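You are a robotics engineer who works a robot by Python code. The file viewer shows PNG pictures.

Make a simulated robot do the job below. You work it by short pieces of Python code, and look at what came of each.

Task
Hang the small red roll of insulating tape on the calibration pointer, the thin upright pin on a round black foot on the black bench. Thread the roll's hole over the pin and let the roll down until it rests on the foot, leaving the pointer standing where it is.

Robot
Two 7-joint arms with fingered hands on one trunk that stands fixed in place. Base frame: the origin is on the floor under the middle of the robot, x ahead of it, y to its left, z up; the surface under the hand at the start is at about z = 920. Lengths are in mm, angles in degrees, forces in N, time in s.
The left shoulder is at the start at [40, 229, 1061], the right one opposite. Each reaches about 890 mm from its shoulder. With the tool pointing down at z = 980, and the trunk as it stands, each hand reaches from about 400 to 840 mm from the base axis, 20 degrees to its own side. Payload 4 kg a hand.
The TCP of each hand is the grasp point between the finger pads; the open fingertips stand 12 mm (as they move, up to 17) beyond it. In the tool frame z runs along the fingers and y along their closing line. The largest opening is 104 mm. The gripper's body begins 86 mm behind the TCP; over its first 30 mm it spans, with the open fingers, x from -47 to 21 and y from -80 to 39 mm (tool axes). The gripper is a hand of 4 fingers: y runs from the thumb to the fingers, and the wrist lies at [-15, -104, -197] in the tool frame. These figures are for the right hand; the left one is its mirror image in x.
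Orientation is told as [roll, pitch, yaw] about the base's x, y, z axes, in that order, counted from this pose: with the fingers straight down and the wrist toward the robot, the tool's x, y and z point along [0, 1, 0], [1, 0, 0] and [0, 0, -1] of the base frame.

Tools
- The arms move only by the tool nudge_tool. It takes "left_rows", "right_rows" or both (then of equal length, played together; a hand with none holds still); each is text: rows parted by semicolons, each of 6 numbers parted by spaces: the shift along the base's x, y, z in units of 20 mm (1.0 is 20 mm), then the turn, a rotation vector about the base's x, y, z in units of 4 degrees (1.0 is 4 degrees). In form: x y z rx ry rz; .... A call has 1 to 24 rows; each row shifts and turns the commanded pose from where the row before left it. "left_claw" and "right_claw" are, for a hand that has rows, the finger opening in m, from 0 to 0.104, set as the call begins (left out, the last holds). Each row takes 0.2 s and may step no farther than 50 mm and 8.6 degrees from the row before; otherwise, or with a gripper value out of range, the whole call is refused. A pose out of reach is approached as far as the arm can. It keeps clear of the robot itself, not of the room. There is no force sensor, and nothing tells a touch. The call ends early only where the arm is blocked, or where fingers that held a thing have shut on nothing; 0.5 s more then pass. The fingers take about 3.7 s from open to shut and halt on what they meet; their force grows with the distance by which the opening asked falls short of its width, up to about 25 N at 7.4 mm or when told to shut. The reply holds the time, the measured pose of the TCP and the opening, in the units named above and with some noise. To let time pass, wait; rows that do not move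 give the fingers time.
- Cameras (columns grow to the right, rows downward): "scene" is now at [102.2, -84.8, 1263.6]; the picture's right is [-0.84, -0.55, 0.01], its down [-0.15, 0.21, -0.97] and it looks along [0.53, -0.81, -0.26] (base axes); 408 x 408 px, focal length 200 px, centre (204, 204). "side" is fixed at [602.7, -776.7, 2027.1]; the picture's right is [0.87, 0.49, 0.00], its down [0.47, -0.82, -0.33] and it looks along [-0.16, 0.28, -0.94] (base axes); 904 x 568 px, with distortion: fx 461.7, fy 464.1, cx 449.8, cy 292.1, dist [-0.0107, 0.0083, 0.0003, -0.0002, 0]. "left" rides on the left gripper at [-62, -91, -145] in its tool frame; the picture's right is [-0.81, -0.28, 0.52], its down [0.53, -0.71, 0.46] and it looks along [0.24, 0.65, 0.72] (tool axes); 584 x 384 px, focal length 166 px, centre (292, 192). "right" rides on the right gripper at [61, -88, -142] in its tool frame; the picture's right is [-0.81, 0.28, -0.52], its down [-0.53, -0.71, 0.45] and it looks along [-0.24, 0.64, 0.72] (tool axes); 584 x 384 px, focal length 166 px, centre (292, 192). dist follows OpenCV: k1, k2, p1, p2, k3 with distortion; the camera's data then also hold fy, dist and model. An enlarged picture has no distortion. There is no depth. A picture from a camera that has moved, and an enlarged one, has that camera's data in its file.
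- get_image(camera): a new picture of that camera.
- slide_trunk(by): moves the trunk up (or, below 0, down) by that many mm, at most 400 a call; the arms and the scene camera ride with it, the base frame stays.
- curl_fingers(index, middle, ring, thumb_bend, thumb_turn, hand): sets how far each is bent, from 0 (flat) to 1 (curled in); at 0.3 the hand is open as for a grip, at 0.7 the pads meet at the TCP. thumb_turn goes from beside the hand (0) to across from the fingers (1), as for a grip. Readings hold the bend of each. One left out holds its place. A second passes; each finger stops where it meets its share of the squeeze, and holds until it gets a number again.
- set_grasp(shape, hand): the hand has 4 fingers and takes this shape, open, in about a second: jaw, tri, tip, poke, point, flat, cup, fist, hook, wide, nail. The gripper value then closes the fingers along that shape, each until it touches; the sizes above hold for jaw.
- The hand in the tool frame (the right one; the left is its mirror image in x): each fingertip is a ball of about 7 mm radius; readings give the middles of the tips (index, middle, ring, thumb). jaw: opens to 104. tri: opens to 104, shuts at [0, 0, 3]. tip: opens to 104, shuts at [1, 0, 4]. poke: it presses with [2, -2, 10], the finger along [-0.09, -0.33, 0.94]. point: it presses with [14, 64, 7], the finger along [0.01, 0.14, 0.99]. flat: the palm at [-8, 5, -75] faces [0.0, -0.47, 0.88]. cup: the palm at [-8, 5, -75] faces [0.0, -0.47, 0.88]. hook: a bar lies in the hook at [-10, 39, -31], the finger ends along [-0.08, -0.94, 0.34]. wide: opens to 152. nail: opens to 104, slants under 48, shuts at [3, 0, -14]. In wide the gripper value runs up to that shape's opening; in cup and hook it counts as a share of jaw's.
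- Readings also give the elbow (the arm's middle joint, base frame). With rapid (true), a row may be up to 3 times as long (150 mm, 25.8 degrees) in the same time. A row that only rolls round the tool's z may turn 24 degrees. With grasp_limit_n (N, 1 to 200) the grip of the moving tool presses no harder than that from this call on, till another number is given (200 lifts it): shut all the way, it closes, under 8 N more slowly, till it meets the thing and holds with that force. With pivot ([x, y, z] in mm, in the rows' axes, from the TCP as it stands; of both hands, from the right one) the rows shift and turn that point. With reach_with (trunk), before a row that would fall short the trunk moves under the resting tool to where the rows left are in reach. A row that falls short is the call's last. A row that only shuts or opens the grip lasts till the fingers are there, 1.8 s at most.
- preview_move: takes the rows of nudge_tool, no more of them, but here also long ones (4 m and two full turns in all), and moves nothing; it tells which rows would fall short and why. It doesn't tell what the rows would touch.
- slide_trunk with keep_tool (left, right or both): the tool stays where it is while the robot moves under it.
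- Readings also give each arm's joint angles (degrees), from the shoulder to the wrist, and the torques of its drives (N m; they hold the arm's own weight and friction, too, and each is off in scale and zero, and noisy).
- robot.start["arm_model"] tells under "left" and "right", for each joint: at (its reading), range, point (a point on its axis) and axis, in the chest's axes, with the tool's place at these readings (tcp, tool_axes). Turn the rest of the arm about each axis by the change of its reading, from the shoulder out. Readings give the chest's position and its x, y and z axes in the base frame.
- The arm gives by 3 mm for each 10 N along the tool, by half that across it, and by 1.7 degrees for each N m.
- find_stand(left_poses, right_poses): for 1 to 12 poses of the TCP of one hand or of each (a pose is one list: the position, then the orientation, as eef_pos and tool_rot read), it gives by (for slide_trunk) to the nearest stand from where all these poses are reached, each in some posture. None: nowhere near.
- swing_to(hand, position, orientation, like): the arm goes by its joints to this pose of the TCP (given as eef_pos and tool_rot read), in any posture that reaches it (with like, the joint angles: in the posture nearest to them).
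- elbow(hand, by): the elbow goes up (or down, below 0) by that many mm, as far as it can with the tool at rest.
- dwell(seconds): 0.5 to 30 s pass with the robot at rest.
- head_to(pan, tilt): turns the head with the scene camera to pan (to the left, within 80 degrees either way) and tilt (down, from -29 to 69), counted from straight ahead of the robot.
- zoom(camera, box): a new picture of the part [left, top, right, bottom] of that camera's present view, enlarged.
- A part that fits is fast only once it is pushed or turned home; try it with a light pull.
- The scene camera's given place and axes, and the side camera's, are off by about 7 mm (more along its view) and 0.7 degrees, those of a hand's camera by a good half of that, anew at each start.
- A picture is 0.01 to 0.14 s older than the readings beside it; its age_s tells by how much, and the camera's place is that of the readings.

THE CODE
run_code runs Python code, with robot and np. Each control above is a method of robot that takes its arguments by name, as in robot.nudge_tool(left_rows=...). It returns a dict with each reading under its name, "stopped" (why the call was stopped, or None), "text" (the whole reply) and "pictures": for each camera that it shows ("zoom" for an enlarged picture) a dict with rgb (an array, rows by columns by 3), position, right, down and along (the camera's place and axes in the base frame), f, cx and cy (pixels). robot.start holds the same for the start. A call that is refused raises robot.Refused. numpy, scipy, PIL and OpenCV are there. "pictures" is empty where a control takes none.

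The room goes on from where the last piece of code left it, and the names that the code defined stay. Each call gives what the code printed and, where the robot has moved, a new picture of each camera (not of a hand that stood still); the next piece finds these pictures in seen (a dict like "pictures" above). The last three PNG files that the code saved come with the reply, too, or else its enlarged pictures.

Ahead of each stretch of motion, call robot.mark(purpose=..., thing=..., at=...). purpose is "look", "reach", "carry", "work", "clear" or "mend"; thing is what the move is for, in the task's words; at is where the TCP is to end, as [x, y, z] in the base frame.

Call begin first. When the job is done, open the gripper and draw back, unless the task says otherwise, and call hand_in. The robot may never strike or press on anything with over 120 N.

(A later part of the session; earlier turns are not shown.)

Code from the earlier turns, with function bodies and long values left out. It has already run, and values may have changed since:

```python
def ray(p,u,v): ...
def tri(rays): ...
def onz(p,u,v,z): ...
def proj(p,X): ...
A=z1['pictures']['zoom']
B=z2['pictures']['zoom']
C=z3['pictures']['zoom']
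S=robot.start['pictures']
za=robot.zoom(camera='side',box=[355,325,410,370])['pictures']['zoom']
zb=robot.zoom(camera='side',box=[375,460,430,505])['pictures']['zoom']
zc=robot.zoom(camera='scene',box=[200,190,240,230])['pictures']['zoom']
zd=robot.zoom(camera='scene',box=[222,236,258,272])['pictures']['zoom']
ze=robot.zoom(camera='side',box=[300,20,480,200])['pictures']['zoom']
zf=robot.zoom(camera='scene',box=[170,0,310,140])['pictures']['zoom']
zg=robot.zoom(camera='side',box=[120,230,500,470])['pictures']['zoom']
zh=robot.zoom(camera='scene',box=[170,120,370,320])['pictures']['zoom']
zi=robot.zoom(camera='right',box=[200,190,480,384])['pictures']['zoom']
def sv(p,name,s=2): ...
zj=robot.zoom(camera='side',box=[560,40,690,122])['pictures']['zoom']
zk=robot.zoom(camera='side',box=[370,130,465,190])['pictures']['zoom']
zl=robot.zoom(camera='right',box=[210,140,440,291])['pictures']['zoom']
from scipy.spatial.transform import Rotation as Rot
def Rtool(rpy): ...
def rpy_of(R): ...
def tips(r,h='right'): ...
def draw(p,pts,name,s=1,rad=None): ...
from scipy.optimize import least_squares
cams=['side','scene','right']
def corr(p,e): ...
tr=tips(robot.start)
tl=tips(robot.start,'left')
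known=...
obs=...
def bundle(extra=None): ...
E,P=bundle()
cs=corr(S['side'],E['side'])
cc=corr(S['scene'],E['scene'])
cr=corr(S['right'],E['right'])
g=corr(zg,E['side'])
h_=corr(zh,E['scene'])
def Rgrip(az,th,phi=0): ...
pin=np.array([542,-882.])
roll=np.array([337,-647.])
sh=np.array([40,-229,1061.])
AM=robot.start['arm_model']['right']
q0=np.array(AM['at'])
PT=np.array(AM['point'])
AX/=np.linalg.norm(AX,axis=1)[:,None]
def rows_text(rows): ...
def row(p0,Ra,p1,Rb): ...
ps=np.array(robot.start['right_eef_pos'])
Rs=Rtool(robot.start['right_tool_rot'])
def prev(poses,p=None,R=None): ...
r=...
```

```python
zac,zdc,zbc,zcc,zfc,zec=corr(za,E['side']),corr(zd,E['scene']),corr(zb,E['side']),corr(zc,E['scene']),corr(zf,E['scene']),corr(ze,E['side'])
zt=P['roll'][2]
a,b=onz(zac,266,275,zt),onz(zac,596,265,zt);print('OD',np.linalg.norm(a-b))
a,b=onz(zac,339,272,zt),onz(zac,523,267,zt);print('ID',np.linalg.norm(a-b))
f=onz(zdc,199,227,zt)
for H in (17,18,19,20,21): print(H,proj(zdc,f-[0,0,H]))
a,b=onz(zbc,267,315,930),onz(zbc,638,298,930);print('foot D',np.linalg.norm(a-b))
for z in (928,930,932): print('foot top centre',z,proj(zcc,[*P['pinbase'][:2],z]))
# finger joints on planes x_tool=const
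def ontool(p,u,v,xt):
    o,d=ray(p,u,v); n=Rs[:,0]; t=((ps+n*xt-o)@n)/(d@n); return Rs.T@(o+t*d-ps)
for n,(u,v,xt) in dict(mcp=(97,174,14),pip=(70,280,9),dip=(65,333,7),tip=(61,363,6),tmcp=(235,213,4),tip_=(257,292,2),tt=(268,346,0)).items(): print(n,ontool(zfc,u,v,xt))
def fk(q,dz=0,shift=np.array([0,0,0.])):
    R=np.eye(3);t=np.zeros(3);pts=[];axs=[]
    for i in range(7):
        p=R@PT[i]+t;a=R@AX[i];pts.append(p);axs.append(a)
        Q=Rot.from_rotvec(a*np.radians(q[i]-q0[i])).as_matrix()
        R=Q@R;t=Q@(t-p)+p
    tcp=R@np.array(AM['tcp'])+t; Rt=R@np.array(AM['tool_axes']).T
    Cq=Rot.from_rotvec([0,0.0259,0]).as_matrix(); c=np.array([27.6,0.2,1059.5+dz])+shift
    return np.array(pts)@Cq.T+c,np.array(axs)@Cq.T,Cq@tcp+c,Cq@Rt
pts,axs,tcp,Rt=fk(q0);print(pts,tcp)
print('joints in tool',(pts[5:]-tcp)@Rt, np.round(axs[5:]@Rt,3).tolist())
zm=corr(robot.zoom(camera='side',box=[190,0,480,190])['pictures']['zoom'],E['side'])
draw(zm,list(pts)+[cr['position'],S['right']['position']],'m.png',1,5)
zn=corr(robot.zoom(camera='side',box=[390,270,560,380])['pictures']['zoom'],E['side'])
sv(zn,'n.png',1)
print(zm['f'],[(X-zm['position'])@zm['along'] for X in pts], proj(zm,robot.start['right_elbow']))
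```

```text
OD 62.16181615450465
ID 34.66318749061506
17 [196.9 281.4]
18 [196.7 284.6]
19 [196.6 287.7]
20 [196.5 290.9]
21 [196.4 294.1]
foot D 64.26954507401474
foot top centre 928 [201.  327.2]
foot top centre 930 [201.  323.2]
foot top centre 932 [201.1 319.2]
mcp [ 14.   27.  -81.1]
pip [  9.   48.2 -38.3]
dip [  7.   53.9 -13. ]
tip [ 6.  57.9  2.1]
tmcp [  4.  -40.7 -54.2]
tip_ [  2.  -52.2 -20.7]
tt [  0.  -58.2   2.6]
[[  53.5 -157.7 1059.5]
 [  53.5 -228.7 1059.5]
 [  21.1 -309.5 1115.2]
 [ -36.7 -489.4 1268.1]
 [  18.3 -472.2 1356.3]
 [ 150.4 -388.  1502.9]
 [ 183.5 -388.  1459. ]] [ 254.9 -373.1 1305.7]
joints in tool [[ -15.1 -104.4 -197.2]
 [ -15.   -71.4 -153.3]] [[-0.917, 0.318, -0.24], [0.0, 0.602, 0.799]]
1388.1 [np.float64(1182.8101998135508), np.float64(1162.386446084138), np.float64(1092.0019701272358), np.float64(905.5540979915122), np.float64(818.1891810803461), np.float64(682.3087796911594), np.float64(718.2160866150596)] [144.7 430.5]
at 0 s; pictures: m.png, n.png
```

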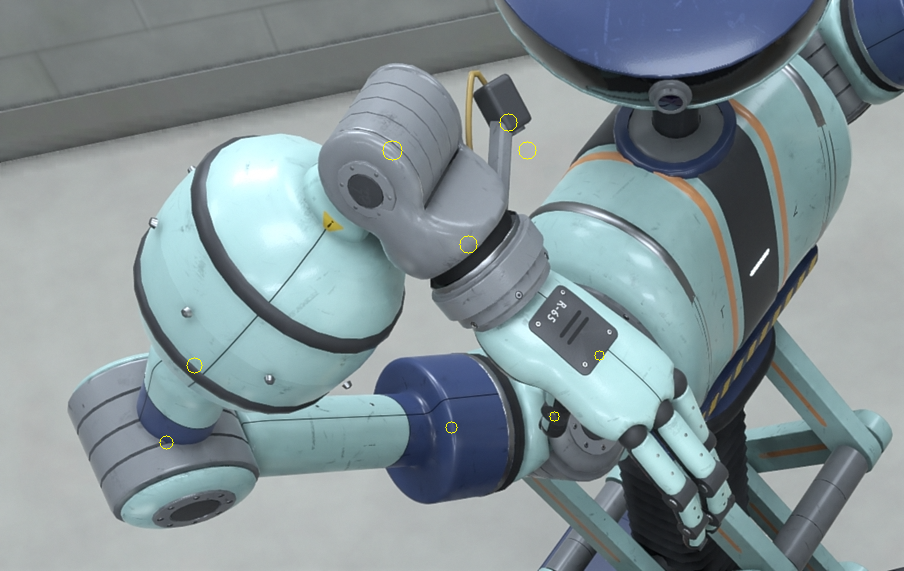

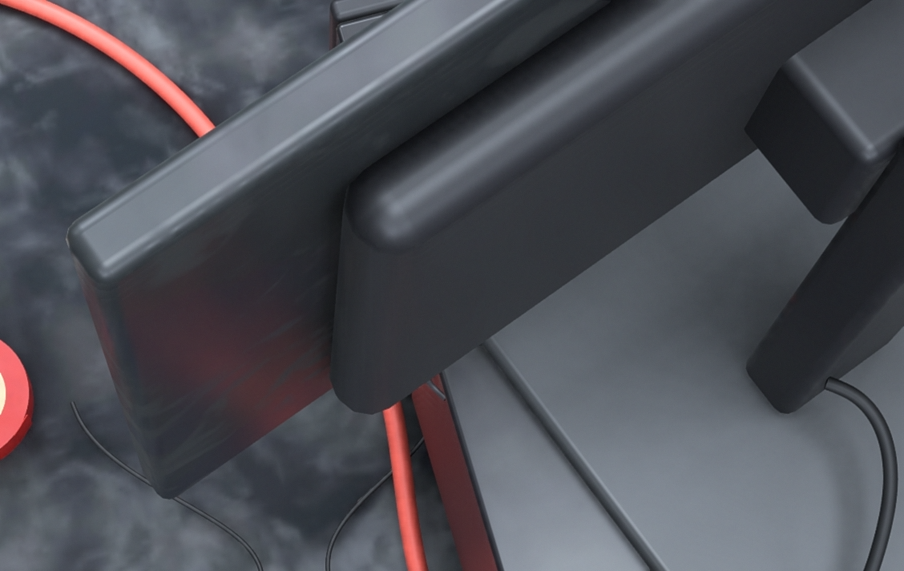

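```python
for n,(u,v,z) in dict(tf=(66,232,1503),tb=(102,290,1503),bb=(165,500,1185),bf=(140,470,1185),tf2=(400,0,1503),hump_t=(362,245,1450),hump_b=(350,410,1230)).items(): print(n,onz(zn,u,v,z))
def box(p0,dirv,L,W,z0,z1):
    d=np.array(dirv,float);d/=np.linalg.norm(d);n=np.array([d[1],-d[0]])  # n to the right of d
    c=np.array(p0)+d*L/2+n*W/2
    return (np.r_[c,(z0+z1)/2],np.array([[*d,0],[*n,0],[0,0,1]]),np.abs(np.array([L,W,z1-z0]))/2)
md=(onz(zn,400,0,1503)-onz(zn,66,232,1503))[:2]
OB={'monitor':box([470,-671],md,545,22,1183,1505),
'paper':box([257,-777],[-1,-1],218,-14,920,1300),
'standbase':box([209,-747],[-1,-1],210,-170,920,927),
'pc':box([418,-446],[1,-1],345,-380,920,1066),
'block':box([356,-724],[64,-19],68,85,920,950),
'pendant':box([140,-700],[-1,-1],300,70,920,1050),
'pendant2':box([95,-655],[-1,-1],300,110,920,1030),
'yellow':box([158,-440],[1,0],66,66,920,958),
'bench':box([-200,-300],[1,0],1200,1200,800,920)}
def sdf(b,X):
    q=np.abs((X-b[0])@b[1].T)-b[2]; return np.linalg.norm(np.maximum(q,0),axis=-1)+np.minimum(q.max(-1),0)
camT=Rs.T@(cr['position']-ps); camD=Rs.T@cr['along']
HS=[(camT,14),(camT-camD*15,22),(camT-camD*30,18),([-15,-71,-153],34),([-15,-55,-131],38),([-10,-25,-105],36),([-12,10,-85],36),([-38,25,-80],13),([4,-25,-72],20),([4,-40,-54],14),([-30,0,-32],14),([-12,50,-38],14),([9,45,-38],13)]
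def ik(p,R,sw,qi,dz=0):
    def res(q):
        pts,axs,t,Rt=fk(q,dz)
        u=pts[5]-pts[1];u/=np.linalg.norm(u);rt=np.cross(u,[0,0,1.]);rt/=np.linalg.norm(rt);up=np.cross(rt,u)
        e=pts[3]-pts[1]; s=np.degrees(np.arctan2(e@up,e@rt))
        return np.r_[t-p,np.degrees(Rot.from_matrix(Rt@R.T).as_rotvec())*4,(s-sw)*0.05]
    rg=np.array(AM['range'])
    s=least_squares(res,np.clip(qi,rg[:,0]+.1,rg[:,1]-.1),bounds=(rg[:,0],rg[:,1]));return s.x,s.fun
def swivel(q):
    pts=fk(q)[0];u=pts[5]-pts[1];u/=np.linalg.norm(u);rt=np.cross(u,[0,0,1.]);rt/=np.linalg.norm(rt);up=np.cross(rt,u)
    e=pts[3]-pts[1]; return np.degrees(np.arctan2(e@up,e@rt))
def clear(q,dz=0):
    pts,axs,t,Rt=fk(q,dz)
    sp=[('cam' if i<3 else 'hand',t+Rt@np.array(c),r) for i,(c,r) in enumerate(HS)]
    sp+=[('wrist',pts[5]+axs[5]*k,33) for k in (-25,0,25)]
    sp+=[('fore',pts[5]-axs[4]*k,r) for k,r in ((105,76),(140,78),(200,45))]
    sp+=[('elbow',pts[3]+axs[3]*k,52) for k in (-25,25)]
    sp+=[('upper',pts[1]+(pts[3]-pts[1])*k,r) for k,r in ((.35,62),(.6,32),(.8,32))]
    X=np.array([s[1] for s in sp]);rr=np.array([s[2] for s in sp])
    out={}
    for n,b in OB.items():
        d=sdf(b,X)-rr;i=d.argmin();out[n]=(int(d[i]),sp[i][0])
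    return out
print('start swivel',swivel(q0))
for az in (-8,0,6):
  for sw in (-30,0,30,60):
    R=Rgrip(az,42,5)
    q,f=ik(np.r_[pin,1088],R,sw,q0,40)
    c=clear(q,40);print(az,sw,q,round(np.linalg.norm(f[:3]),1),{k:v for k,v in c.items() if v[0]<70})
for th,az in ((40,-3),(42,-3),(42,3),(44,-3),(44,3)):
    R=Rgrip(az,th,5);Rg=Rgrip(-10,th,5)
    r=prev([([*roll,990],Rg),([*roll,939],Rg),([*roll,1000],Rg),([*(pin-[4,0]),1088],R),([*(pin-[4,0]),949],R)])
    print(th,az,r['text'].split('\n')[0])
```

```text
tf [ 475.5 -671.1 1503. ]
tb [ 489.7 -678.7 1503. ]
bb [ 479.6 -672.7 1185. ]
bf [ 466.5 -668.  1185. ]
tf2 [ 513.8 -583.7 1503. ]
hump_t [ 528.5 -626.5 1450. ]
hump_b [ 524.8 -621.3 1230. ]
start swivel -20.90511099523962
-8 -30 [ 93.5  70.8 -61.   38.3  42.6 -56.3  77.3] 0.0 {'monitor': (37, 'wrist'), 'paper': (42, 'fore')}
-8 0 [ 122.2   71.  -116.8   38.3   66.2  -48.1   84.8] 0.0 {'monitor': (38, 'wrist'), 'paper': (39, 'fore')}
-8 30 [ 134.8   66.9 -147.    38.3   82.7  -41.7   87.3] 0.0 {'monitor': (38, 'wrist'), 'paper': (42, 'fore')}
-8 60 [ 134.8   66.9 -147.    38.3   82.8  -41.7   87.3] 0.1 {'monitor': (38, 'wrist'), 'paper': (42, 'fore')}
0 -30 [ 96.7  71.1 -64.2  33.8  53.9 -52.   63.7] 0.0 {'monitor': (51, 'cam'), 'paper': (25, 'fore')}
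0 0 [ 122.4   71.  -117.4   33.8   79.3  -43.7   68.5] 0.0 {'monitor': (51, 'cam'), 'paper': (22, 'fore')}
0 30 [ 133.8   67.3 -147.    33.8   98.   -37.7   68.7] 0.0 {'monitor': (51, 'cam'), 'paper': (24, 'fore')}
0 60 [ 133.7   67.3 -147.    33.7   98.1  -37.7   68.7] 0.1 {'monitor': (51, 'cam'), 'paper': (24, 'fore')}
6 -30 [101.2  69.6 -68.5  26.6  64.8 -49.4  50.2] 0.0 {'monitor': (61, 'cam'), 'paper': (15, 'fore')}
6 0 [ 119.8   69.3 -115.3   26.6   92.7  -42.4   52.1] 0.0 {'monitor': (61, 'cam'), 'paper': (12, 'fore')}
6 30 [ 129.8   66.  -147.    26.6  116.7  -37.1   49.9] 0.0 {'monitor': (61, 'cam'), 'paper': (15, 'fore')}
6 60 [ 129.7   66.  -147.    26.4  116.9  -37.1   49.8] 0.1 {'monitor': (61, 'cam'), 'paper': (15, 'fore')}
40 -3 every row is in reach
42 -3 every row is in reach
42 3 right hand would fall short: row 4 (row 4: the arm is stretched; short by 3.0 mm and 0.0 degrees; another posture of the arm reaches the last pose; with reach_with the robot looks for a place from which the rows are in reach)
44 -3 every row is in reach
44 3 every row is in reach
at 0 s; pictures: scene, side
```

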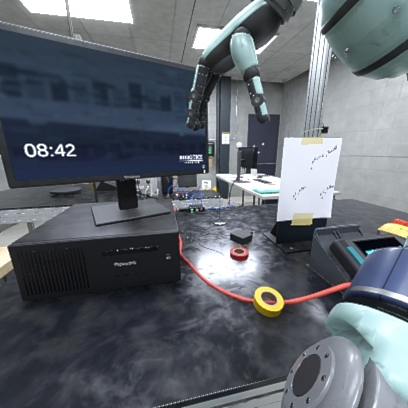

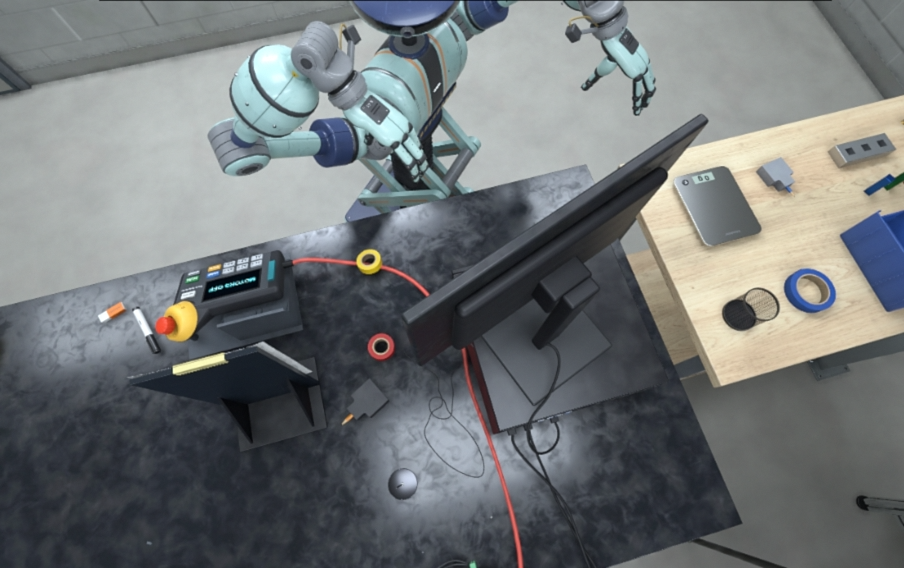

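```python
from scipy.interpolate import CubicSpline
from scipy.spatial.transform import Slerp
AZ,TH,PH=-8,42,5
Rg=Rgrip(AZ,TH,PH); print(rpy_of(Rg), np.degrees(Rot.from_matrix(Rg@Rs.T).magnitude()))
def bez(P_,t):
    P_=[np.array(p,float) for p in P_]
    while len(P_)>1: P_=[a*(1-t)+b*t for a,b in zip(P_[:-1],P_[1:])]
    return P_[0]
def ease(t): return 0.35*t+0.65*(3*t*t-2*t**3)
def path(ctrl,Ra,Rb,n,rfun=lambda t:t):
    sl=Slerp([0,1],Rot.from_matrix([Ra,Rb]))
    return [(bez(ctrl,ease(i/n)),sl(min(1,rfun(ease(i/n)))).as_matrix()) for i in range(1,n+1)]
def ikmin(p,R,qi,dz=0):
    def res(q):
        pts,axs,t,Rt=fk(q,dz)
        return np.r_[t-p,np.degrees(Rot.from_matrix(Rt@R.T).as_rotvec())*4,(q-qi)*0.05]
    rg=np.array(AM['range'])
    s=least_squares(res,np.clip(qi,rg[:,0]+.1,rg[:,1]-.1),bounds=(rg[:,0],rg[:,1]));return s.x,s.fun
pre=np.array([331,-646,1005.])
pa=path([ps,[300,-520,1230],[325,-640,1100],pre],Rs,Rg,20)
q=q0.copy()
for p,R in pa:
    q,f=ikmin(p,R,q);c=clear(q);print(p,q,round(swivel(q)),fk(q)[0][3],{k:v for k,v in c.items() if v[0]<70})
for sw in (-40,-30,-20,-10,0,20,40):
    q2,f=ik(np.array([332,-646,939.]),Rg,sw,q);c=clear(q2);print(sw,q2,round(np.linalg.norm(f[:3]),1),{k:v for k,v in c.items() if v[0]<70})
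print(prev(pa)['text'])
```

```text
[ 42.  -5. -98.] 102.82656853340734
[ 258.1 -382.8 1300.9] [ 32.2 127.3  26.5  98.4 129.1 -99.7  24.8] -22 [ -37.8 -494.7 1260.9] {}
[ 262.1 -396.3 1293.4] [ 34.2 125.4  24.5  99.7 126.4 -99.1  26.7] -24 [ -39.1 -502.1 1250.1] {}
[ 267.  -412.9 1283.7] [ 36.8 123.1  21.8 101.4 122.8 -98.7  29.2] -27 [ -40.2 -511.1 1235.9] {}
[ 272.5 -432.  1271.8] [ 40.4 120.3  18.4 103.3 118.4 -98.3  32.3] -30 [ -40.4 -521.3 1218.3] {}
[ 278.4 -452.9 1257.7] [ 45.  117.   14.1 105.4 113.2 -98.4  35.8] -33 [ -39.2 -532.2 1197. ] {}
[ 284.6 -475.1 1241.6] [ 51.3 113.5   8.2 107.7 107.3 -98.7  39.6] -36 [ -36.5 -543.  1172.5] {}
[ 290.7 -497.8 1223.7] [ 60.3 111.1  -1.2 110.1 101.7 -98.3  43.4] -38 [ -37.4 -550.4 1148.3] {'pendant2': (60, 'elbow')}
[ 296.7 -520.3 1204.3] [ 69.3 112.7 -13.6 112.6  97.8 -94.1  46.9] -35 [ -53.2 -549.3 1133.3] {'pendant2': (50, 'elbow')}
[ 302.4 -542.  1183.8] [ 75.  115.9 -24.2 115.   94.3 -88.4  51.2] -30 [ -73.1 -544.  1124. ] {'pendant2': (52, 'elbow')}
[ 307.6 -562.4 1162.6] [ 78.4 119.  -32.6 117.4  90.4 -82.9  56.6] -26 [ -90.  -538.1 1117.1] {'pendant2': (58, 'elbow')}
[ 312.4 -580.9 1141.2] [ 80.5 121.5 -39.7 119.7  85.7 -78.2  63.1] -21 [-103.1 -532.6 1111.7] {'pendant2': (66, 'elbow')}
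[ 316.6 -597.2 1119.9] [ 81.7 123.4 -45.7 121.7  80.4 -74.5  70.7] -18 [-112.3 -528.4 1107.4] {}
[ 320.1 -611.  1099.4] [ 82.4 124.6 -51.  123.7  74.8 -72.   78.8] -14 [-118.  -525.7 1103.9] {}
[ 323.1 -622.3 1079.9] [ 82.9 125.2 -55.7 125.4  69.  -70.6  87.3] -11 [-120.6 -524.7 1100.7] {'pendant2': (69, 'fore')}
[ 325.6 -631.  1062. ] [ 83.3 125.3 -59.8 126.8  63.6 -70.3  95.6] -9 [-120.9 -524.9 1097.7] {'pendant2': (57, 'fore')}
[ 327.4 -637.3 1046. ] [ 83.6 125.1 -63.3 128.1  58.7 -70.8 103.3] -7 [-119.3 -526.2 1094.9] {'pendant2': (47, 'fore')}
[ 328.9 -641.5 1032. ] [ 83.8 124.6 -66.3 129.2  54.6 -71.9 110.3] -6 [-116.6 -528.  1092.6] {'pendant': (67, 'fore'), 'pendant2': (40, 'fore')}
[ 329.9 -644.1 1020.4] [ 83.9 124.  -68.7 130.1  51.3 -73.3 116.2] -4 [-113.4 -530.  1090.6] {'pendant': (62, 'fore'), 'pendant2': (35, 'fore')}
[ 330.6 -645.4 1011.4] [ 83.9 123.5 -70.6 130.8  48.9 -74.6 120.9] -3 [-110.3 -531.9 1089.2] {'pendant': (59, 'fore'), 'pendant2': (31, 'fore')}
[ 331. -646. 1005.] [ 84.  123.  -71.8 131.2  47.3 -75.7 124.2] -3 [-107.7 -533.4 1088.2] {'pendant': (57, 'fore'), 'pendant2': (29, 'fore')}
-40 [ 147.7  131.5 -116.2  132.7   27.   -92.2   97.4] 0.0 {'block': (54, 'hand'), 'pendant': (51, 'fore'), 'pendant2': (15, 'fore'), 'yellow': (-19, 'fore'), 'bench': (-110, 'elbow')}
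-30 [ 135.1  128.  -111.2  132.7   30.2  -87.6  105.7] 0.0 {'block': (54, 'hand'), 'pendant': (45, 'fore'), 'pendant2': (0, 'fore'), 'yellow': (-2, 'fore'), 'bench': (-74, 'elbow')}
-20 [ 121.   125.2 -104.7  132.7   32.8  -82.7  113.8] 0.0 {'block': (54, 'hand'), 'pendant': (41, 'fore'), 'pendant2': (-7, 'fore'), 'yellow': (14, 'fore'), 'bench': (-30, 'elbow')}
-10 [105.7 123.6 -96.8 132.7  34.6 -77.4 121.8] 0.0 {'block': (54, 'hand'), 'pendant': (40, 'fore'), 'pendant2': (-11, 'fore'), 'yellow': (31, 'fore'), 'bench': (8, 'hand')}
0 [ 89.7 123.2 -88.2 132.7  35.7 -72.  129.8] 0.0 {'block': (54, 'hand'), 'pendant': (40, 'fore'), 'pendant2': (-3, 'fore'), 'yellow': (46, 'fore'), 'bench': (8, 'hand')}
20 [ 59.1 126.3 -72.4 132.7  35.5 -60.9 146.6] 0.0 {'block': (54, 'hand'), 'pendant': (57, 'fore'), 'pendant2': (31, 'fore'), 'yellow': (53, 'wrist'), 'bench': (8, 'hand')}
40 [ 33.6 133.2 -62.2 132.7  31.1 -50.4 165.8] 0.0 {'block': (54, 'hand'), 'yellow': (54, 'hand'), 'bench': (8, 'hand')}
every row is in reach
right fingertips at the last pose, as now bent (base frame): [[328.0, -704.0, 1012.0], [316.0, -705.0, 1000.0], [301.0, -703.0, 992.0], [339.0, -588.0, 999.0]]
at 0 s; pictures: scene, side
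```

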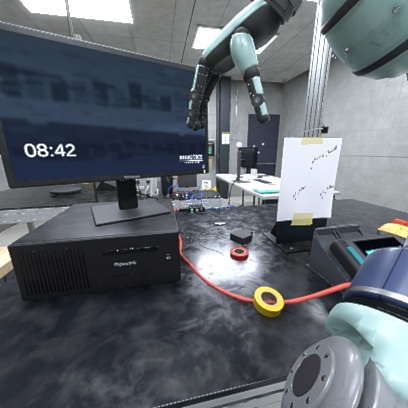

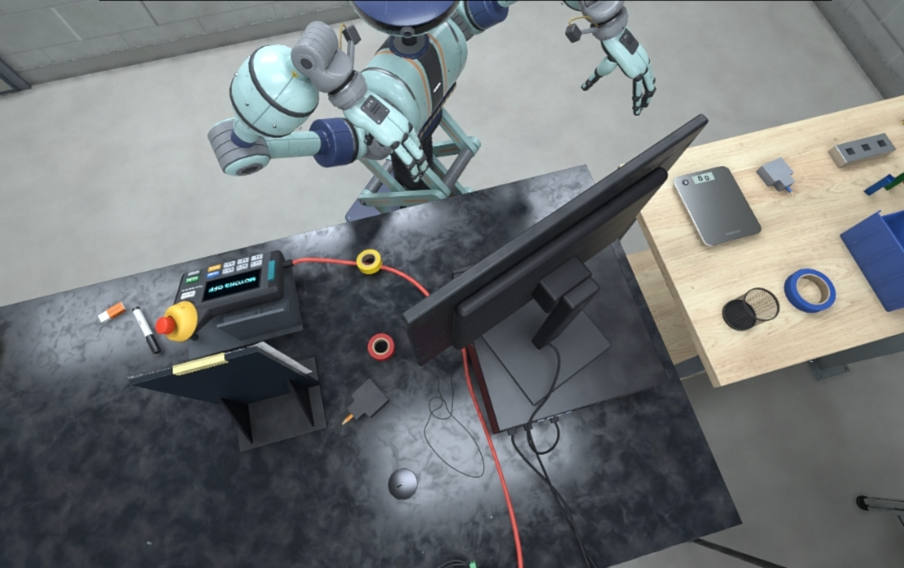

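```python
print('teal far',tri([ray(g,360,122),ray(h_,366,259)]))
print('screen far corner',tri([ray(g,333,137),ray(h_,374,248.5)]))
print('cable end',tri([ray(g,420,75),ray(h_,368,337)]))
for z in (950,970,990): print(z,onz(g,380,50,z),onz(g,148,105,z),onz(g,335,93,z))
print(onz(g,232,228,1046), onz(g,150,170,1040))
for dz in (80,110,140):
    q,f=ikmin(ps,Rs,q0,dz)
    print('dz',dz)
    for i,(p,R) in enumerate(pa+[(np.array([332,-646,z]),Rg) for z in (980,960,939.)]):
        q,f=ikmin(p,R,q,dz);c=clear(q,dz)
        if i in (6,12,19,22): print(p,q,round(swivel(q)),fk(q,dz)[0][3],{k:v for k,v in c.items() if v[0]<70})
    for sw in (-30,-15,0,20):
        q2,f=ik(np.array([332,-646,939.]),Rg,sw,q,dz);c=clear(q2,dz);print('  sw',sw,q2,{k:v for k,v in c.items() if v[0]<70})
    for z in (949,1088):
        q2,f=ik(np.array([537,-881,z]),Rg,0,q,dz);c=clear(q2,dz);print('  pin',z,q2,round(np.linalg.norm(f[:3]),1),{k:v for k,v in c.items() if v[0]<70})
```

```text
teal far (array([  53.6, -654.8, 1028.7]), [1.3, 1.3])
screen far corner (array([  44.7, -680.9, 1034.5]), [0.3, 0.3])
cable end (array([  45.9, -574.7,  973.6]), [1.3, 1.3])
950 [ -19.8 -567.6  950. ] [-194.9 -740.8  950. ] [ -31.2 -631.7  950. ]
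970 [  -8.2 -571.5  970. ] [-180.1 -741.5  970. ] [ -19.5 -634.4  970. ]
990 [   3.3 -575.4  990. ] [-165.3 -742.2  990. ] [  -7.7 -637.1  990. ]
[  25.3 -800.2 1046. ] [ -82.5 -794.3 1040. ]
dz 80
[ 290.7 -497.8 1223.7] [ 81.9 116.8 -31.1 123.   99.9 -87.7  44.3] -30 [ -82.  -543.4 1186.9] {}
[ 320.1 -611.  1099.4] [ 89.5 128.2 -69.4 130.2  63.9 -64.1  83.6] -9 [-136.7 -517.2 1154.1] {}
[ 331. -646. 1005.] [ 95.2 123.5 -93.9 132.8  33.  -72.5 128.7] -2 [-110.7 -532.7 1124.7] {'pendant': (64, 'fore'), 'pendant2': (40, 'fore')}
[ 332. -646.  939.] [  95.   122.3 -107.1  131.1   21.1  -67.3  138. ] 5 [-105.1 -535.3 1118.7] {'block': (54, 'hand'), 'pendant': (44, 'fore'), 'pendant2': (9, 'fore'), 'yellow': (53, 'wrist'), 'bench': (8, 'hand')}
  sw -30 [ 138.4  136.3 -124.4  131.1   18.7  -78.7  106.1] {'block': (54, 'hand'), 'pendant': (61, 'fore'), 'pendant2': (10, 'fore'), 'yellow': (7, 'fore'), 'bench': (-36, 'elbow')}
  sw -15 [ 122.   129.3 -119.6  131.1   20.5  -73.9  119.8] {'block': (54, 'hand'), 'pendant': (49, 'fore'), 'pendant2': (-2, 'fore'), 'yellow': (31, 'fore'), 'bench': (8, 'hand')}
  sw 0 [ 102.   123.6 -110.8  131.1   21.2  -68.9  133.7] {'block': (54, 'hand'), 'pendant': (44, 'fore'), 'pendant2': (3, 'fore'), 'yellow': (54, 'wrist'), 'bench': (8, 'hand')}
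  sw 20 [ 69.3 120.  -92.5 131.1  20.  -62.2 153. ] {'block': (54, 'hand'), 'pendant': (54, 'fore'), 'pendant2': (37, 'fore'), 'yellow': (54, 'wrist'), 'bench': (8, 'hand')}
  pin 949 [ 68.   76.  -70.   45.3  48.3 -37.2 100.9] 0.0 {'paper': (31, 'fore'), 'block': (53, 'hand'), 'pendant': (69, 'elbow'), 'bench': (18, 'hand')}
  pin 1088 [ 116.7   75.3 -112.8   44.6   61.2  -46.4   90.4] 0.0 {'monitor': (41, 'wrist'), 'paper': (32, 'fore')}
dz 110
[ 290.7 -497.8 1223.7] [ 85.9 120.  -39.3 127.1  98.5 -82.9  44.2] -26 [ -99.7 -536.6 1206.1] {}
[ 320.1 -611.  1099.4] [ 92.5 129.1 -76.5 131.7  58.9 -61.8  85.1] -8 [-140.8 -514.8 1170.5] {}
[ 331. -646. 1005.] [ 100.7  124.  -102.9  132.4   27.6  -71.5  129.5] -3 [-110.9 -530.9 1133.7] {'pendant': (66, 'fore'), 'pendant2': (42, 'fore')}
[ 332. -646.  939.] [ 101.3  122.6 -116.3  129.5   15.9  -66.5  138.7] 4 [-103.8 -533.6 1126.3] {'block': (54, 'hand'), 'pendant': (46, 'fore'), 'pendant2': (12, 'fore'), 'yellow': (53, 'wrist'), 'bench': (8, 'hand')}
  sw -30 [ 139.2  139.  -128.7  129.5   14.5  -75.   106.6] {'block': (54, 'hand'), 'pendant': (67, 'fore'), 'pendant2': (13, 'fore'), 'yellow': (12, 'fore'), 'bench': (-18, 'elbow')}
  sw -15 [ 124.6  131.1 -125.7  129.5   15.7  -71.3  120.7] {'block': (54, 'hand'), 'pendant': (53, 'fore'), 'pendant2': (0, 'fore'), 'yellow': (34, 'fore'), 'bench': (8, 'hand')}
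  sw 0 [ 106.5  124.1 -118.8  129.5   16.   -67.5  135.1] {'block': (54, 'hand'), 'pendant': (46, 'fore'), 'pendant2': (7, 'fore'), 'yellow': (53, 'wrist'), 'bench': (8, 'hand')}
  sw 20 [  74.5  117.9 -101.2  129.5   14.6  -62.5  155. ] {'block': (54, 'hand'), 'pendant': (54, 'fore'), 'pendant2': (40, 'fore'), 'yellow': (54, 'hand'), 'bench': (8, 'hand')}
  pin 949 [ 60.6  74.1 -63.9  43.1  46.1 -34.6 102.3] 0.0 {'paper': (33, 'fore'), 'block': (53, 'hand'), 'bench': (18, 'hand')}
  pin 1088 [ 107.9   76.9 -105.2   46.2   58.1  -44.7   93.2] 0.0 {'monitor': (41, 'wrist'), 'paper': (30, 'fore')}
dz 140
[ 290.7 -497.8 1223.7] [ 88.8 123.1 -46.6 130.9  96.3 -78.4  44.2] -23 [-115.1 -529.5 1226. ] {}
[ 320.1 -611.  1099.4] [ 95.9 129.9 -83.9 132.8  53.5 -59.9  86.4] -8 [-143.6 -512.5 1185. ] {}
[ 331. -646. 1005.] [ 107.2  125.1 -112.1  131.4   22.2  -70.6  129.4] -4 [-111.  -526.8 1138.8] {'pendant': (68, 'fore'), 'pendant2': (44, 'fore')}
[ 332. -646.  939.] [ 109.1  123.9 -125.8  127.4   11.   -65.6  138. ] 1 [-103.7 -528.4 1128.4] {'block': (54, 'hand'), 'pendant': (48, 'fore'), 'pendant2': (13, 'fore'), 'yellow': (53, 'wrist'), 'bench': (8, 'hand')}
  sw -30 [ 140.   141.5 -132.7  127.4   10.5  -71.2  107.3] {'block': (54, 'hand'), 'pendant2': (16, 'fore'), 'yellow': (17, 'fore'), 'bench': (0, 'elbow')}
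  sw -15 [ 126.9  132.8 -131.4  127.4   11.1  -68.5  121.8] {'block': (54, 'hand'), 'pendant': (57, 'fore'), 'pendant2': (3, 'fore'), 'yellow': (38, 'fore'), 'bench': (8, 'hand')}
  sw 0 [ 110.9  124.6 -126.5  127.4   11.   -65.9  136.6] {'block': (54, 'hand'), 'pendant': (49, 'fore'), 'pendant2': (11, 'fore'), 'yellow': (53, 'wrist'), 'bench': (8, 'hand')}
  sw 20 [  80.7  116.1 -110.5  127.4    9.7  -62.5  156.9] {'block': (54, 'hand'), 'pendant': (55, 'fore'), 'pendant2': (43, 'fore'), 'yellow': (54, 'hand'), 'bench': (8, 'hand')}
  pin 949 [ 55.7  71.5 -60.   39.8  44.4 -31.6 103.2] 0.0 {'paper': (36, 'fore'), 'block': (53, 'hand'), 'bench': (18, 'hand')}
  pin 1088 [ 96.9  77.7 -95.5  47.   55.2 -42.9  95.7] 0.0 {'monitor': (41, 'cam'), 'paper': (29, 'fore')}
at 0 s; pictures: none, as the robot has not moved
```

```python
e1,e2=onz(g,0,115,920),onz(g,470,0,920);print('bench edge',e1,e2)
d=(e2-e1)[:2];d/=np.linalg.norm(d)
OB['bench']=box(e1[:2]-300*d,d,1800,900,860,920)
for k in ('pendant2','pendant3','pendant4'): OB.pop(k,None)
OB['pendant2']=box([100,-660],[-1,-1],300,40,920,1038)
OB['pendant3']=box([70,-630],[-1,-1],300,40,920,1020)
OB['pendant4']=box([42,-602],[-1,-1],300,55,920,1003)
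robot.mark(purpose='reach',thing='small red roll of insulating tape',at=[332,-646,939])
r=robot.set_grasp(shape='tri',hand='right');print(r['text'])
z=robot.zoom(camera='scene',box=[170,0,310,140])['pictures']['zoom'];sv(z,'a.png',2)
z=robot.zoom(camera='side',box=[340,90,470,190])['pictures']['zoom'];sv(z,'b.png',1)
```

```text
bench edge [-349.  -828.4  920. ] [  13.8 -461.8  920. ]
t: 0.9
left_eef_pos: [549.4, -7.4, 1260.3]
left_tool_rot: [0.1, 0.0, 0.1]
left_finger_gap: 103.7
left_shape: jaw
left_bend: [0.3, 0.3, 0.3, 0.3, 0.97]
left_fingertips: [[-6.4, 57.7, 3.3], [10.5, 58.5, 3.7], [28.2, 59.4, 0.5], [-0.2, -59.2, 1.2]]
left_joint angles: [132.2, 6.9, -82.6, 60.8, -90.1, 99.2, -125.9]
left_joint torques: [17.13, 3.49, 5.48, -2.92, -0.62, -0.54, -0.04]
left_elbow: [292.1, 241.0, 1301.0]
right_eef_pos: [256.3, -373.0, 1306.5]
right_tool_rot: [-0.1, 0.1, 0.0]
right_finger_gap: 102.3
right_shape: tri
right_bend: [0.31, 0.3, 0.92, 0.3, 0.97]
right_fingertips: [[8.1, 57.9, 3.1], [-9.3, 58.7, 3.8], [-25.8, -6.6, -50.6], [0.2, -58.6, 2.3]]
right_joint angles: [30.9, 128.5, 27.9, 97.7, 131.0, -100.0, 23.5]
right_joint torques: [-0.31, 8.33, 4.1, -4.08, -0.11, 0.6, 0.16]
right_elbow: [-52.1, -490.4, 1270.7]
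trunk travel left (down, up): [-266.0, 241.0]
chest position: [14.2, 0.9, 1061.3]
chest axes: [[0.9999, 0.0003, -0.0132], [-0.0003, 1.0, 0.0], [0.0132, 0.0, 0.9999]]
head pan, tilt: [-56.9, 14.7]
at 1 s; pictures: scene, side, a.png, b.png
```

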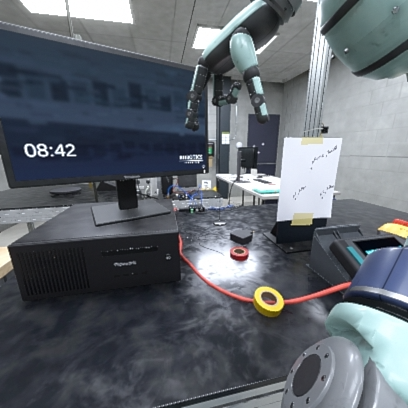

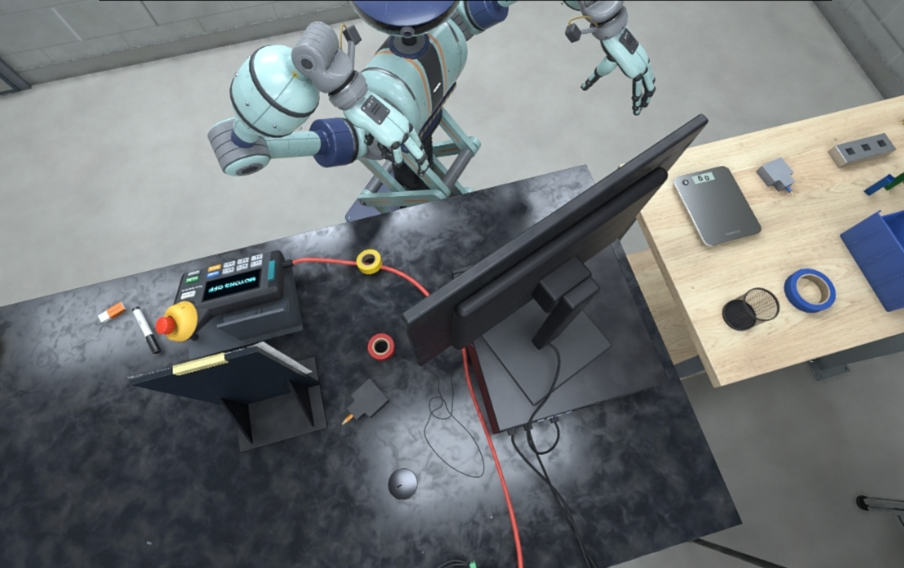

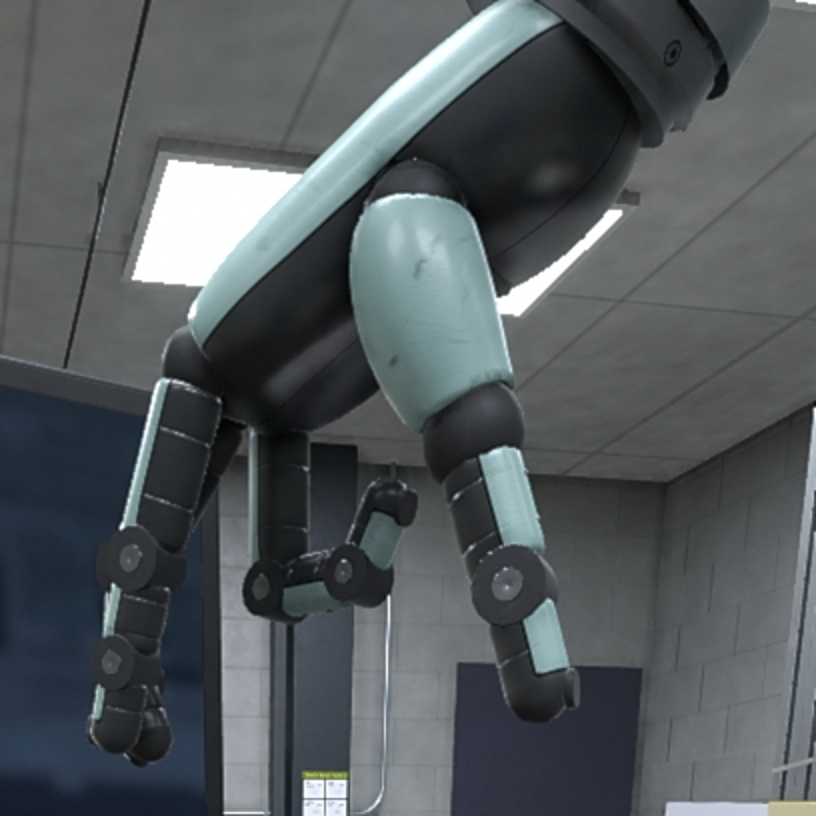

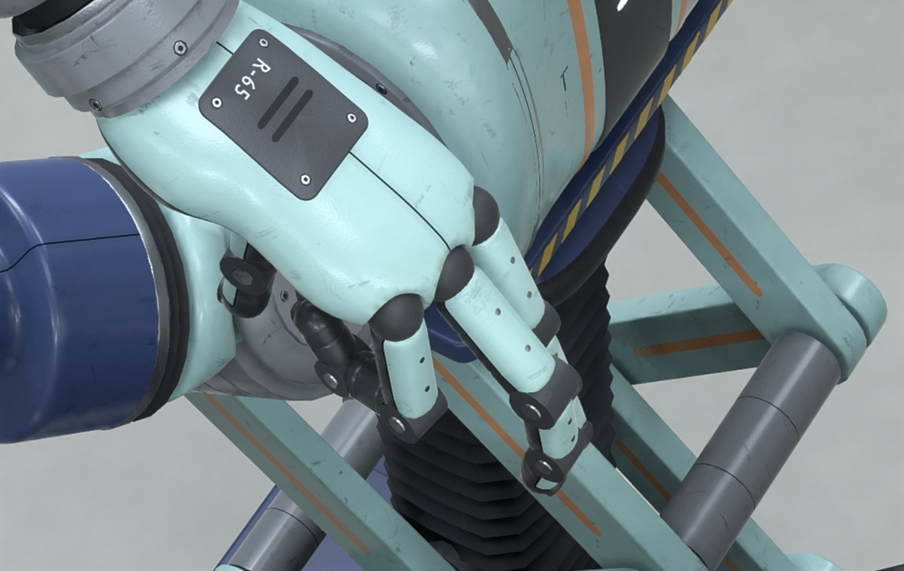

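```python
HS[10]=([-31,28,-32],14)
AZ,TH,PH=-10,42,4
Rg=Rgrip(AZ,TH,PH)
cmd={'p':np.array([255.6,-373.0,1306.2]),'R':Rs.copy()}
def go(poses,**kw):
    rows=[];p,R=cmd['p'],cmd['R']
    for pp,RR in poses:
        rows.append(row(p,R,pp,RR));p=np.array(pp,float);R=RR
    r=robot.nudge_tool(right_rows=rows_text(rows),**kw)
    cmd['p'],cmd['R']=p,R
    return r
def show(r):
    print('stopped',r['stopped'],'t',r['t'],'cmd',cmd['p'],rpy_of(cmd['R']))
    for k in r:
        if k.startswith('right') or k.startswith('chest') or k.startswith('trunk'): print(' ',k,r[k])
    q=np.array(r['right_joint angles']);dz=r['chest position'][2]-1061.3
    print('  swivel',round(swivel(q)),'fk',fk(q,dz)[2],{k:v for k,v in clear(q,dz).items() if v[0]<80})
pre=np.array([331,-646,1000.])
pa=path([cmd['p'],[300,-520,1230],[325,-640,1100],pre],Rs,Rg,20)
r=go(pa[:12],right_claw=0.084);show(r)
if r['stopped'] is None and r['right_elbow'][2]>1070:
    r=go(pa[12:]);show(r)
```

```text
stopped None t 3.8 cmd [ 316.6 -597.2 1118.7] [ 26.4 -11.7 -63.1]
  right_eef_pos [316.1, -597.9, 1118.8]
  right_tool_rot [26.4, -11.7, -63.2]
  right_finger_gap 85.0
  right_shape tri
  right_bend [0.38, 0.38, 0.95, 0.37, 0.98]
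  right_fingertips [[8.7, 49.2, 3.9], [-8.9, 48.8, 4.1], [-24.7, -7.0, -55.0], [-0.4, -50.5, 2.2]]
  right_joint angles [83.1, 122.9, -46.4, 122.1, 79.4, -76.1, 71.9]
  right_joint torques [-2.09, 0.69, 7.44, -1.88, -0.34, 0.68, 0.17]
  right_elbow [-125.2, -530.3, 1099.6]
  right joints allow a turn about the tool's z of [150.0, -140.0]
  trunk travel left (down, up) [-266.0, 241.0]
  chest position [14.0, 0.7, 1061.1]
  chest axes [[0.9999, 0.0002, -0.013], [-0.0001, 1.0, 0.0002], [0.013, -0.0002, 0.9999]]
  swivel -19 fk [ 314.5 -598.5 1118.2] {'pendant4': (67, 'elbow')}
stopped None t 6.5 cmd [ 331. -646. 1000.] [  42.   -4. -100.]
  right_eef_pos [329.5, -647.6, 1000.8]
  right_tool_rot [42.1, -4.1, -99.8]
  right_finger_gap 85.0
  right_shape tri
  right_bend [0.38, 0.38, 0.95, 0.37, 0.98]
  right_fingertips [[8.7, 49.2, 3.9], [-8.9, 48.8, 4.1], [-24.7, -7.0, -55.0], [-0.4, -50.5, 2.2]]
  right_joint angles [82.4, 123.0, -71.7, 131.5, 47.0, -76.3, 127.2]
  right_joint torques [-0.72, 1.22, 7.88, -0.64, -0.8, 0.18, 0.08]
  right_elbow [-121.7, -536.3, 1091.8]
  right joints allow a turn about the tool's z of [70.0, -360.0]
  trunk travel left (down, up) [-266.0, 241.0]
  chest position [14.1, 0.8, 1061.3]
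  chest axes [[0.9999, 0.0001, -0.0131], [-0.0001, 1.0, 0.0001], [0.0131, -0.0001, 0.9999]]
  swivel -1 fk [ 329.1 -646.5  999.8] {'paper': (79, 'hand'), 'pendant': (57, 'fore'), 'bench': (70, 'hand'), 'pendant2': (46, 'fore'), 'pendant3': (42, 'fore'), 'pendant4': (53, 'fore')}
at 6 s; pictures: scene, right, side
```

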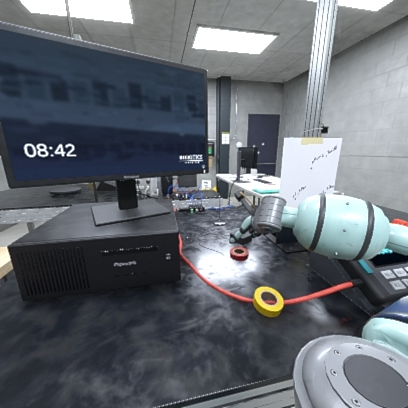

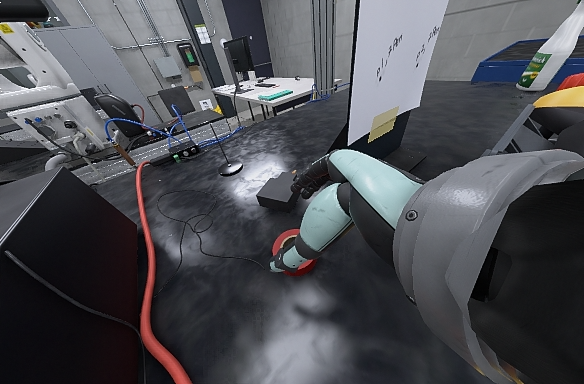

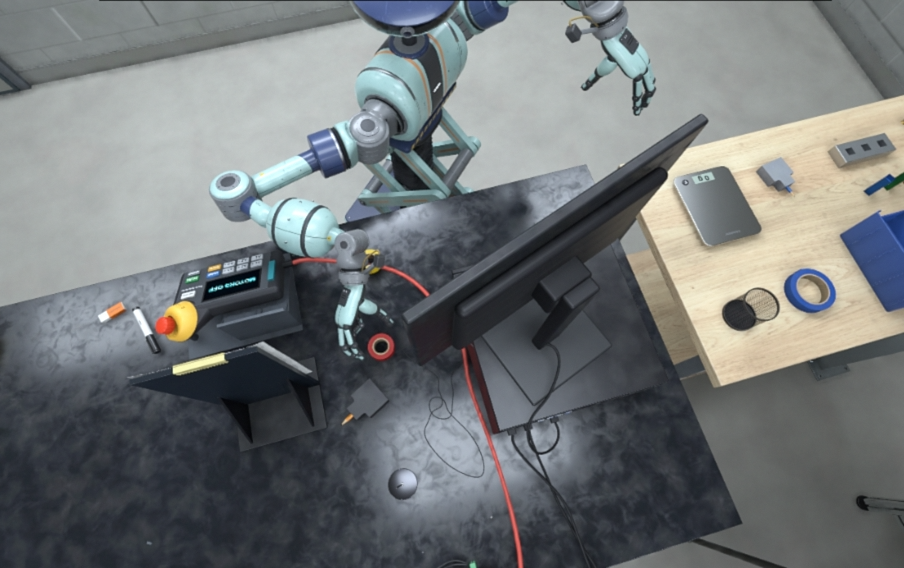

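```python
r1=r
y1=robot.zoom(camera='side',box=[325,305,420,367]);print(y1.keys())
y1=y1['pictures']['zoom']
y2=robot.zoom(camera='scene',box=[218,218,266,266])['pictures']['zoom']
y3=robot.zoom(camera='right',box=[190,150,390,282])['pictures']['zoom']
t1=tips(r1)
draw(corr(y1,E['side']),t1,'a.png',1,7);draw(corr(y2,E['scene']),t1,'b.png',2,7);draw(corr(y3,E['right']),t1,'c.png',2,7)
for c,y,s in (('side',y1,1),('scene',y2,2),('right',y3,2)):
    p=corr(y,E[c]);print(c,y['position'],[proj(p,X)*s for X in t1],'roll',proj(p,P['roll'])*s,'pin',proj(p,P['pinbase'])*s)
```

```text
dict_keys(['stopped', 'text', '9.24 times; it has an f, cx and cy of its own', 'pictures'])
side [ 602.7 -776.7 2027.1] [array([353.6, 480.5]), array([322.6, 458.4]), array([310. , 120.9]), array([610.1, 168.1])] roll [530.1 379.9] pin [ 727.6 1649.6]
scene [ 102.   -84.9 1263.6] [array([507.8, 162.2]), array([563.2, 234. ]), array([659. , 253.6]), array([249. , 390.2])] roll [360.8 566.3] pin [27.8 45. ]
right [ 297.7 -540.6 1140.5] [array([624.5, 209.5]), array([683.4, 251.3]), array([903.3, 391.3]), array([521.4, 648.6])] roll [609.5 560.6] pin [228.   84.3]
at 6 s; pictures: a.png, b.png, c.png
```

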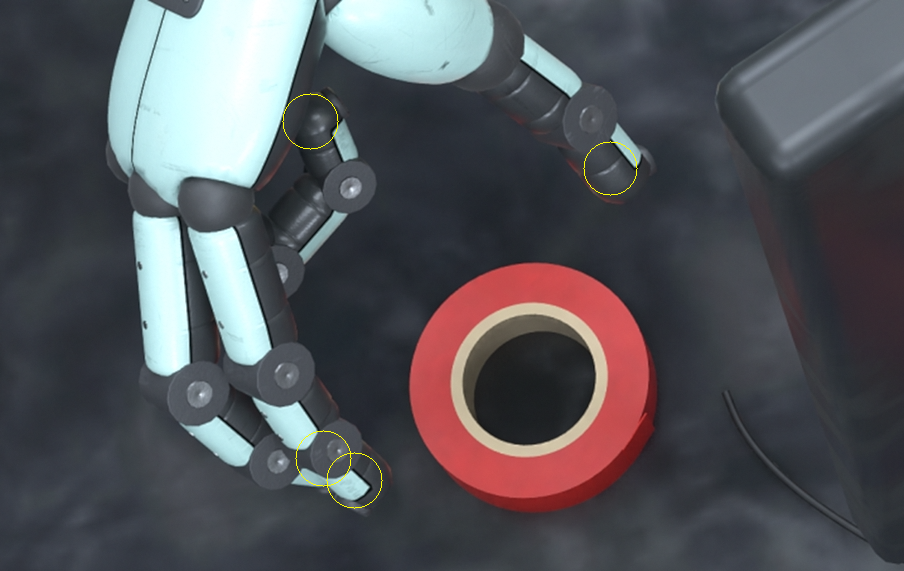

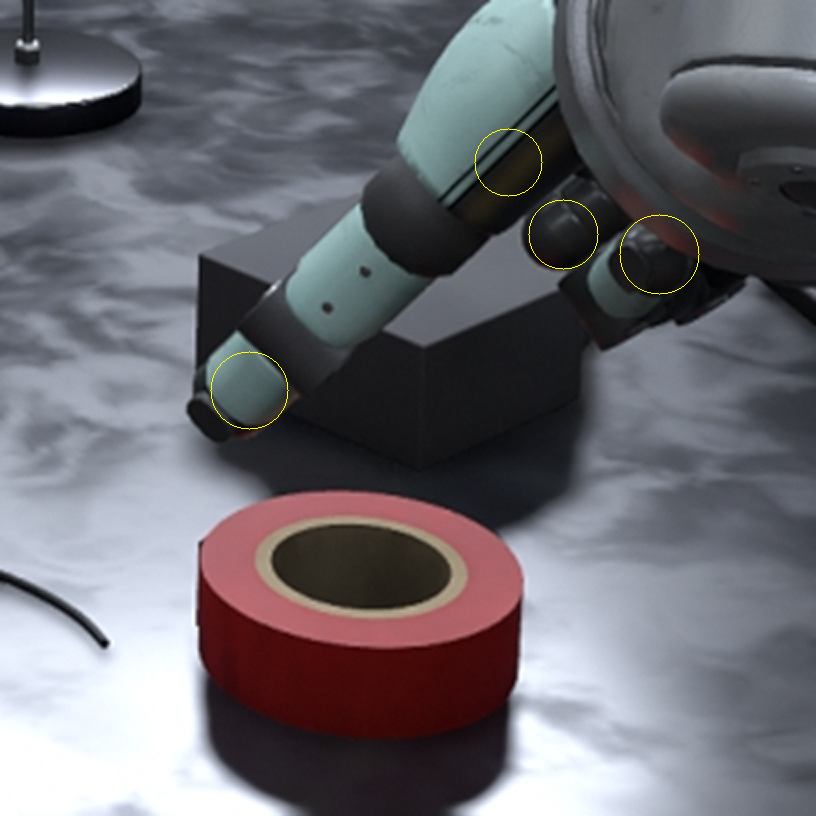

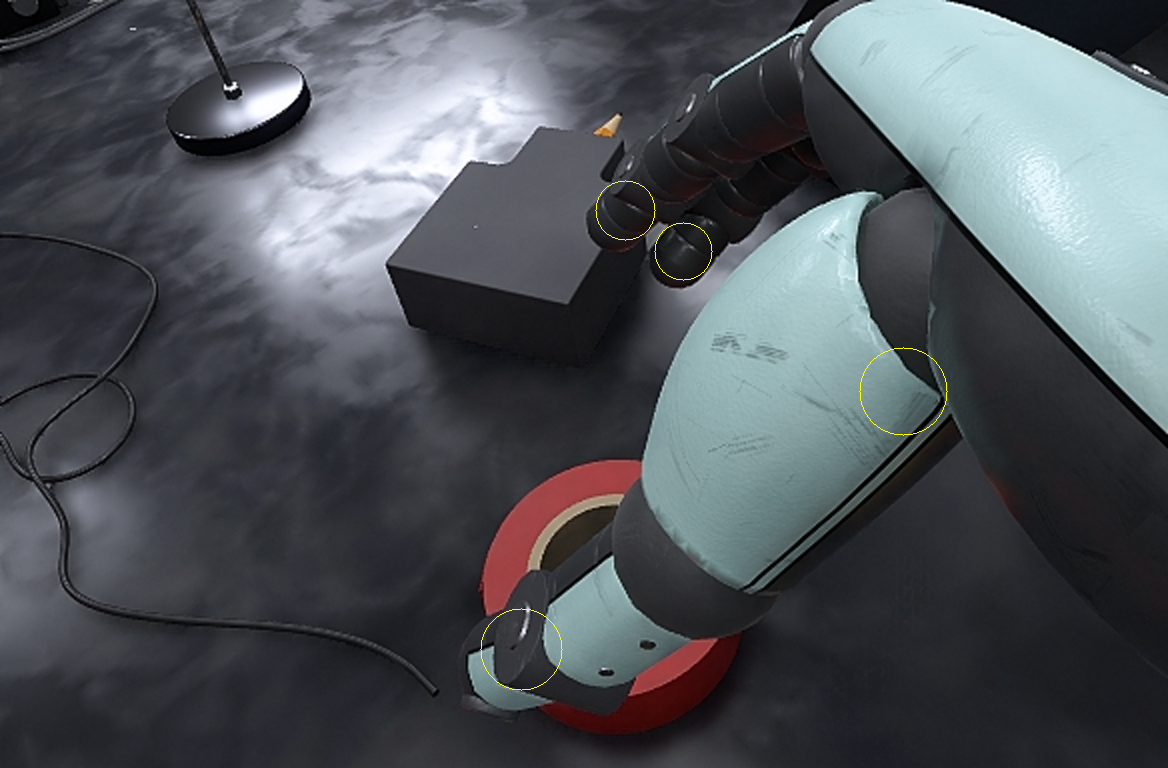

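```python
y4=robot.zoom(camera='right',box=[180,105,290,185])['pictures']['zoom'];sv(y4,'a.png',2)
t1=np.array([330.3,-646.5,1000.2])+np.array(r1['right_fingertips'])@Rg.T
known+=[('side',y1,(358,480),t1[0],4),('side',y1,(615,171),t1[3],4),('side',y1,(316,122),t1[2],4),
('scene',y2,(280,117),t1[1],2.5),('scene',y2,(121,196),t1[3],3),
('right',y3,(308,110),tips(r1)[0],2.5),('right',y3,(340,129),tips(r1)[1],2.5)]
obs['pinbase'].append(('right',y3,(115.5,43),1.5))
obs['blk1'].append(('right',y3,(284.5,152),1.5))
obs['blk2'].append(('right',y3,(193,132),1.5))
obs['pencil'].append(('right',y3,(311,56),2))
E,P=bundle()
print(proj(corr(y4,E['right']),P['pintop'])*2,proj(corr(y4,E['right']),P['pinbase'])*2)
def circ(c,rad,n=40): return [np.array(c)+rad*np.array([np.cos(a),np.sin(a),0]) for a in np.linspace(0,2*np.pi,n,endpoint=False)]
draw(corr(y3,E['right']),circ(P['roll'],31)+circ(P['roll']-[0,0,19.2],31),'c.png',2)
q=np.array(r1['right_joint angles'])
for z in (980,960,935):
    q,f=ikmin(np.array([335,-646,z]),Rg,q);print(q,round(swivel(q)),{k:v for k,v in clear(q).items() if v[0]<70})
```

```text
cost 15.319330778102348 134 max 3.3464722275377485
side [0.37, 1.16, -0.46, 0.3, -0.14, -0.13]
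scene [0.59, 0.28, -0.04, 0.02, -0.6, 1.15]
right [-0.81, 1.22, -16.06, -0.39, -0.08, 0.05]
roll [ 336.7 -646.5  938.7] [0.6 0.8 1. ]
pinbase [ 541.2 -881.4  935. ] [0.9 1.  1.5]
pintop [ 541.3 -881.5 1051.2] [0.9 0.9 1.9]
pencil [ 354.8 -845.5  934.3] [0.9 1.4 1.8]
blk1 [ 356.4 -724.8  949. ] [0.8 1.1 1.2]
blk2 [ 420. -744.  949.] [1.  1.1 1.2]
stand_near [ 208.2 -746.6  925.8] [1.1 1.6 1.9]
stand_far [ 327.3 -866.6  925.8] [1.3 1.6 2. ]
paperTL [ 254.6 -777.9 1298.2] [1.5 1.4 1.7]
paperBL [ 255.9 -779.7 1017.6] [1.  1.4 1.7]
paperTR [ 102.5 -929.9 1297.4] [1.9 1.5 2. ]
yellow [ 190.3 -474.1  945. ] [1.  1.4 2. ]
pend [ 142.8 -706.   922.3] [1.1 1.6 2.1]
[332.3 150.1] [527.8 575.2]
[ 81.8 122.1 -75.1 131.6  43.8 -75.2 130.1] 1 {'pendant': (50, 'fore'), 'bench': (50, 'hand'), 'pendant2': (39, 'fore'), 'pendant3': (34, 'fore'), 'pendant4': (45, 'fore')}
[ 81.5 122.2 -78.9 132.1  40.5 -73.4 132.8] 3 {'block': (64, 'hand'), 'pendant': (46, 'fore'), 'yellow': (66, 'fore'), 'bench': (30, 'hand'), 'pendant2': (32, 'fore'), 'pendant3': (25, 'fore'), 'pendant4': (35, 'fore')}
[ 81.1 122.  -83.7 132.4  36.1 -71.3 136.4] 5 {'block': (52, 'hand'), 'pendant': (41, 'fore'), 'yellow': (50, 'fore'), 'bench': (5, 'hand'), 'pendant2': (26, 'fore'), 'pendant3': (15, 'fore'), 'pendant4': (24, 'fore')}
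at 6 s; pictures: a.png, c.png
```

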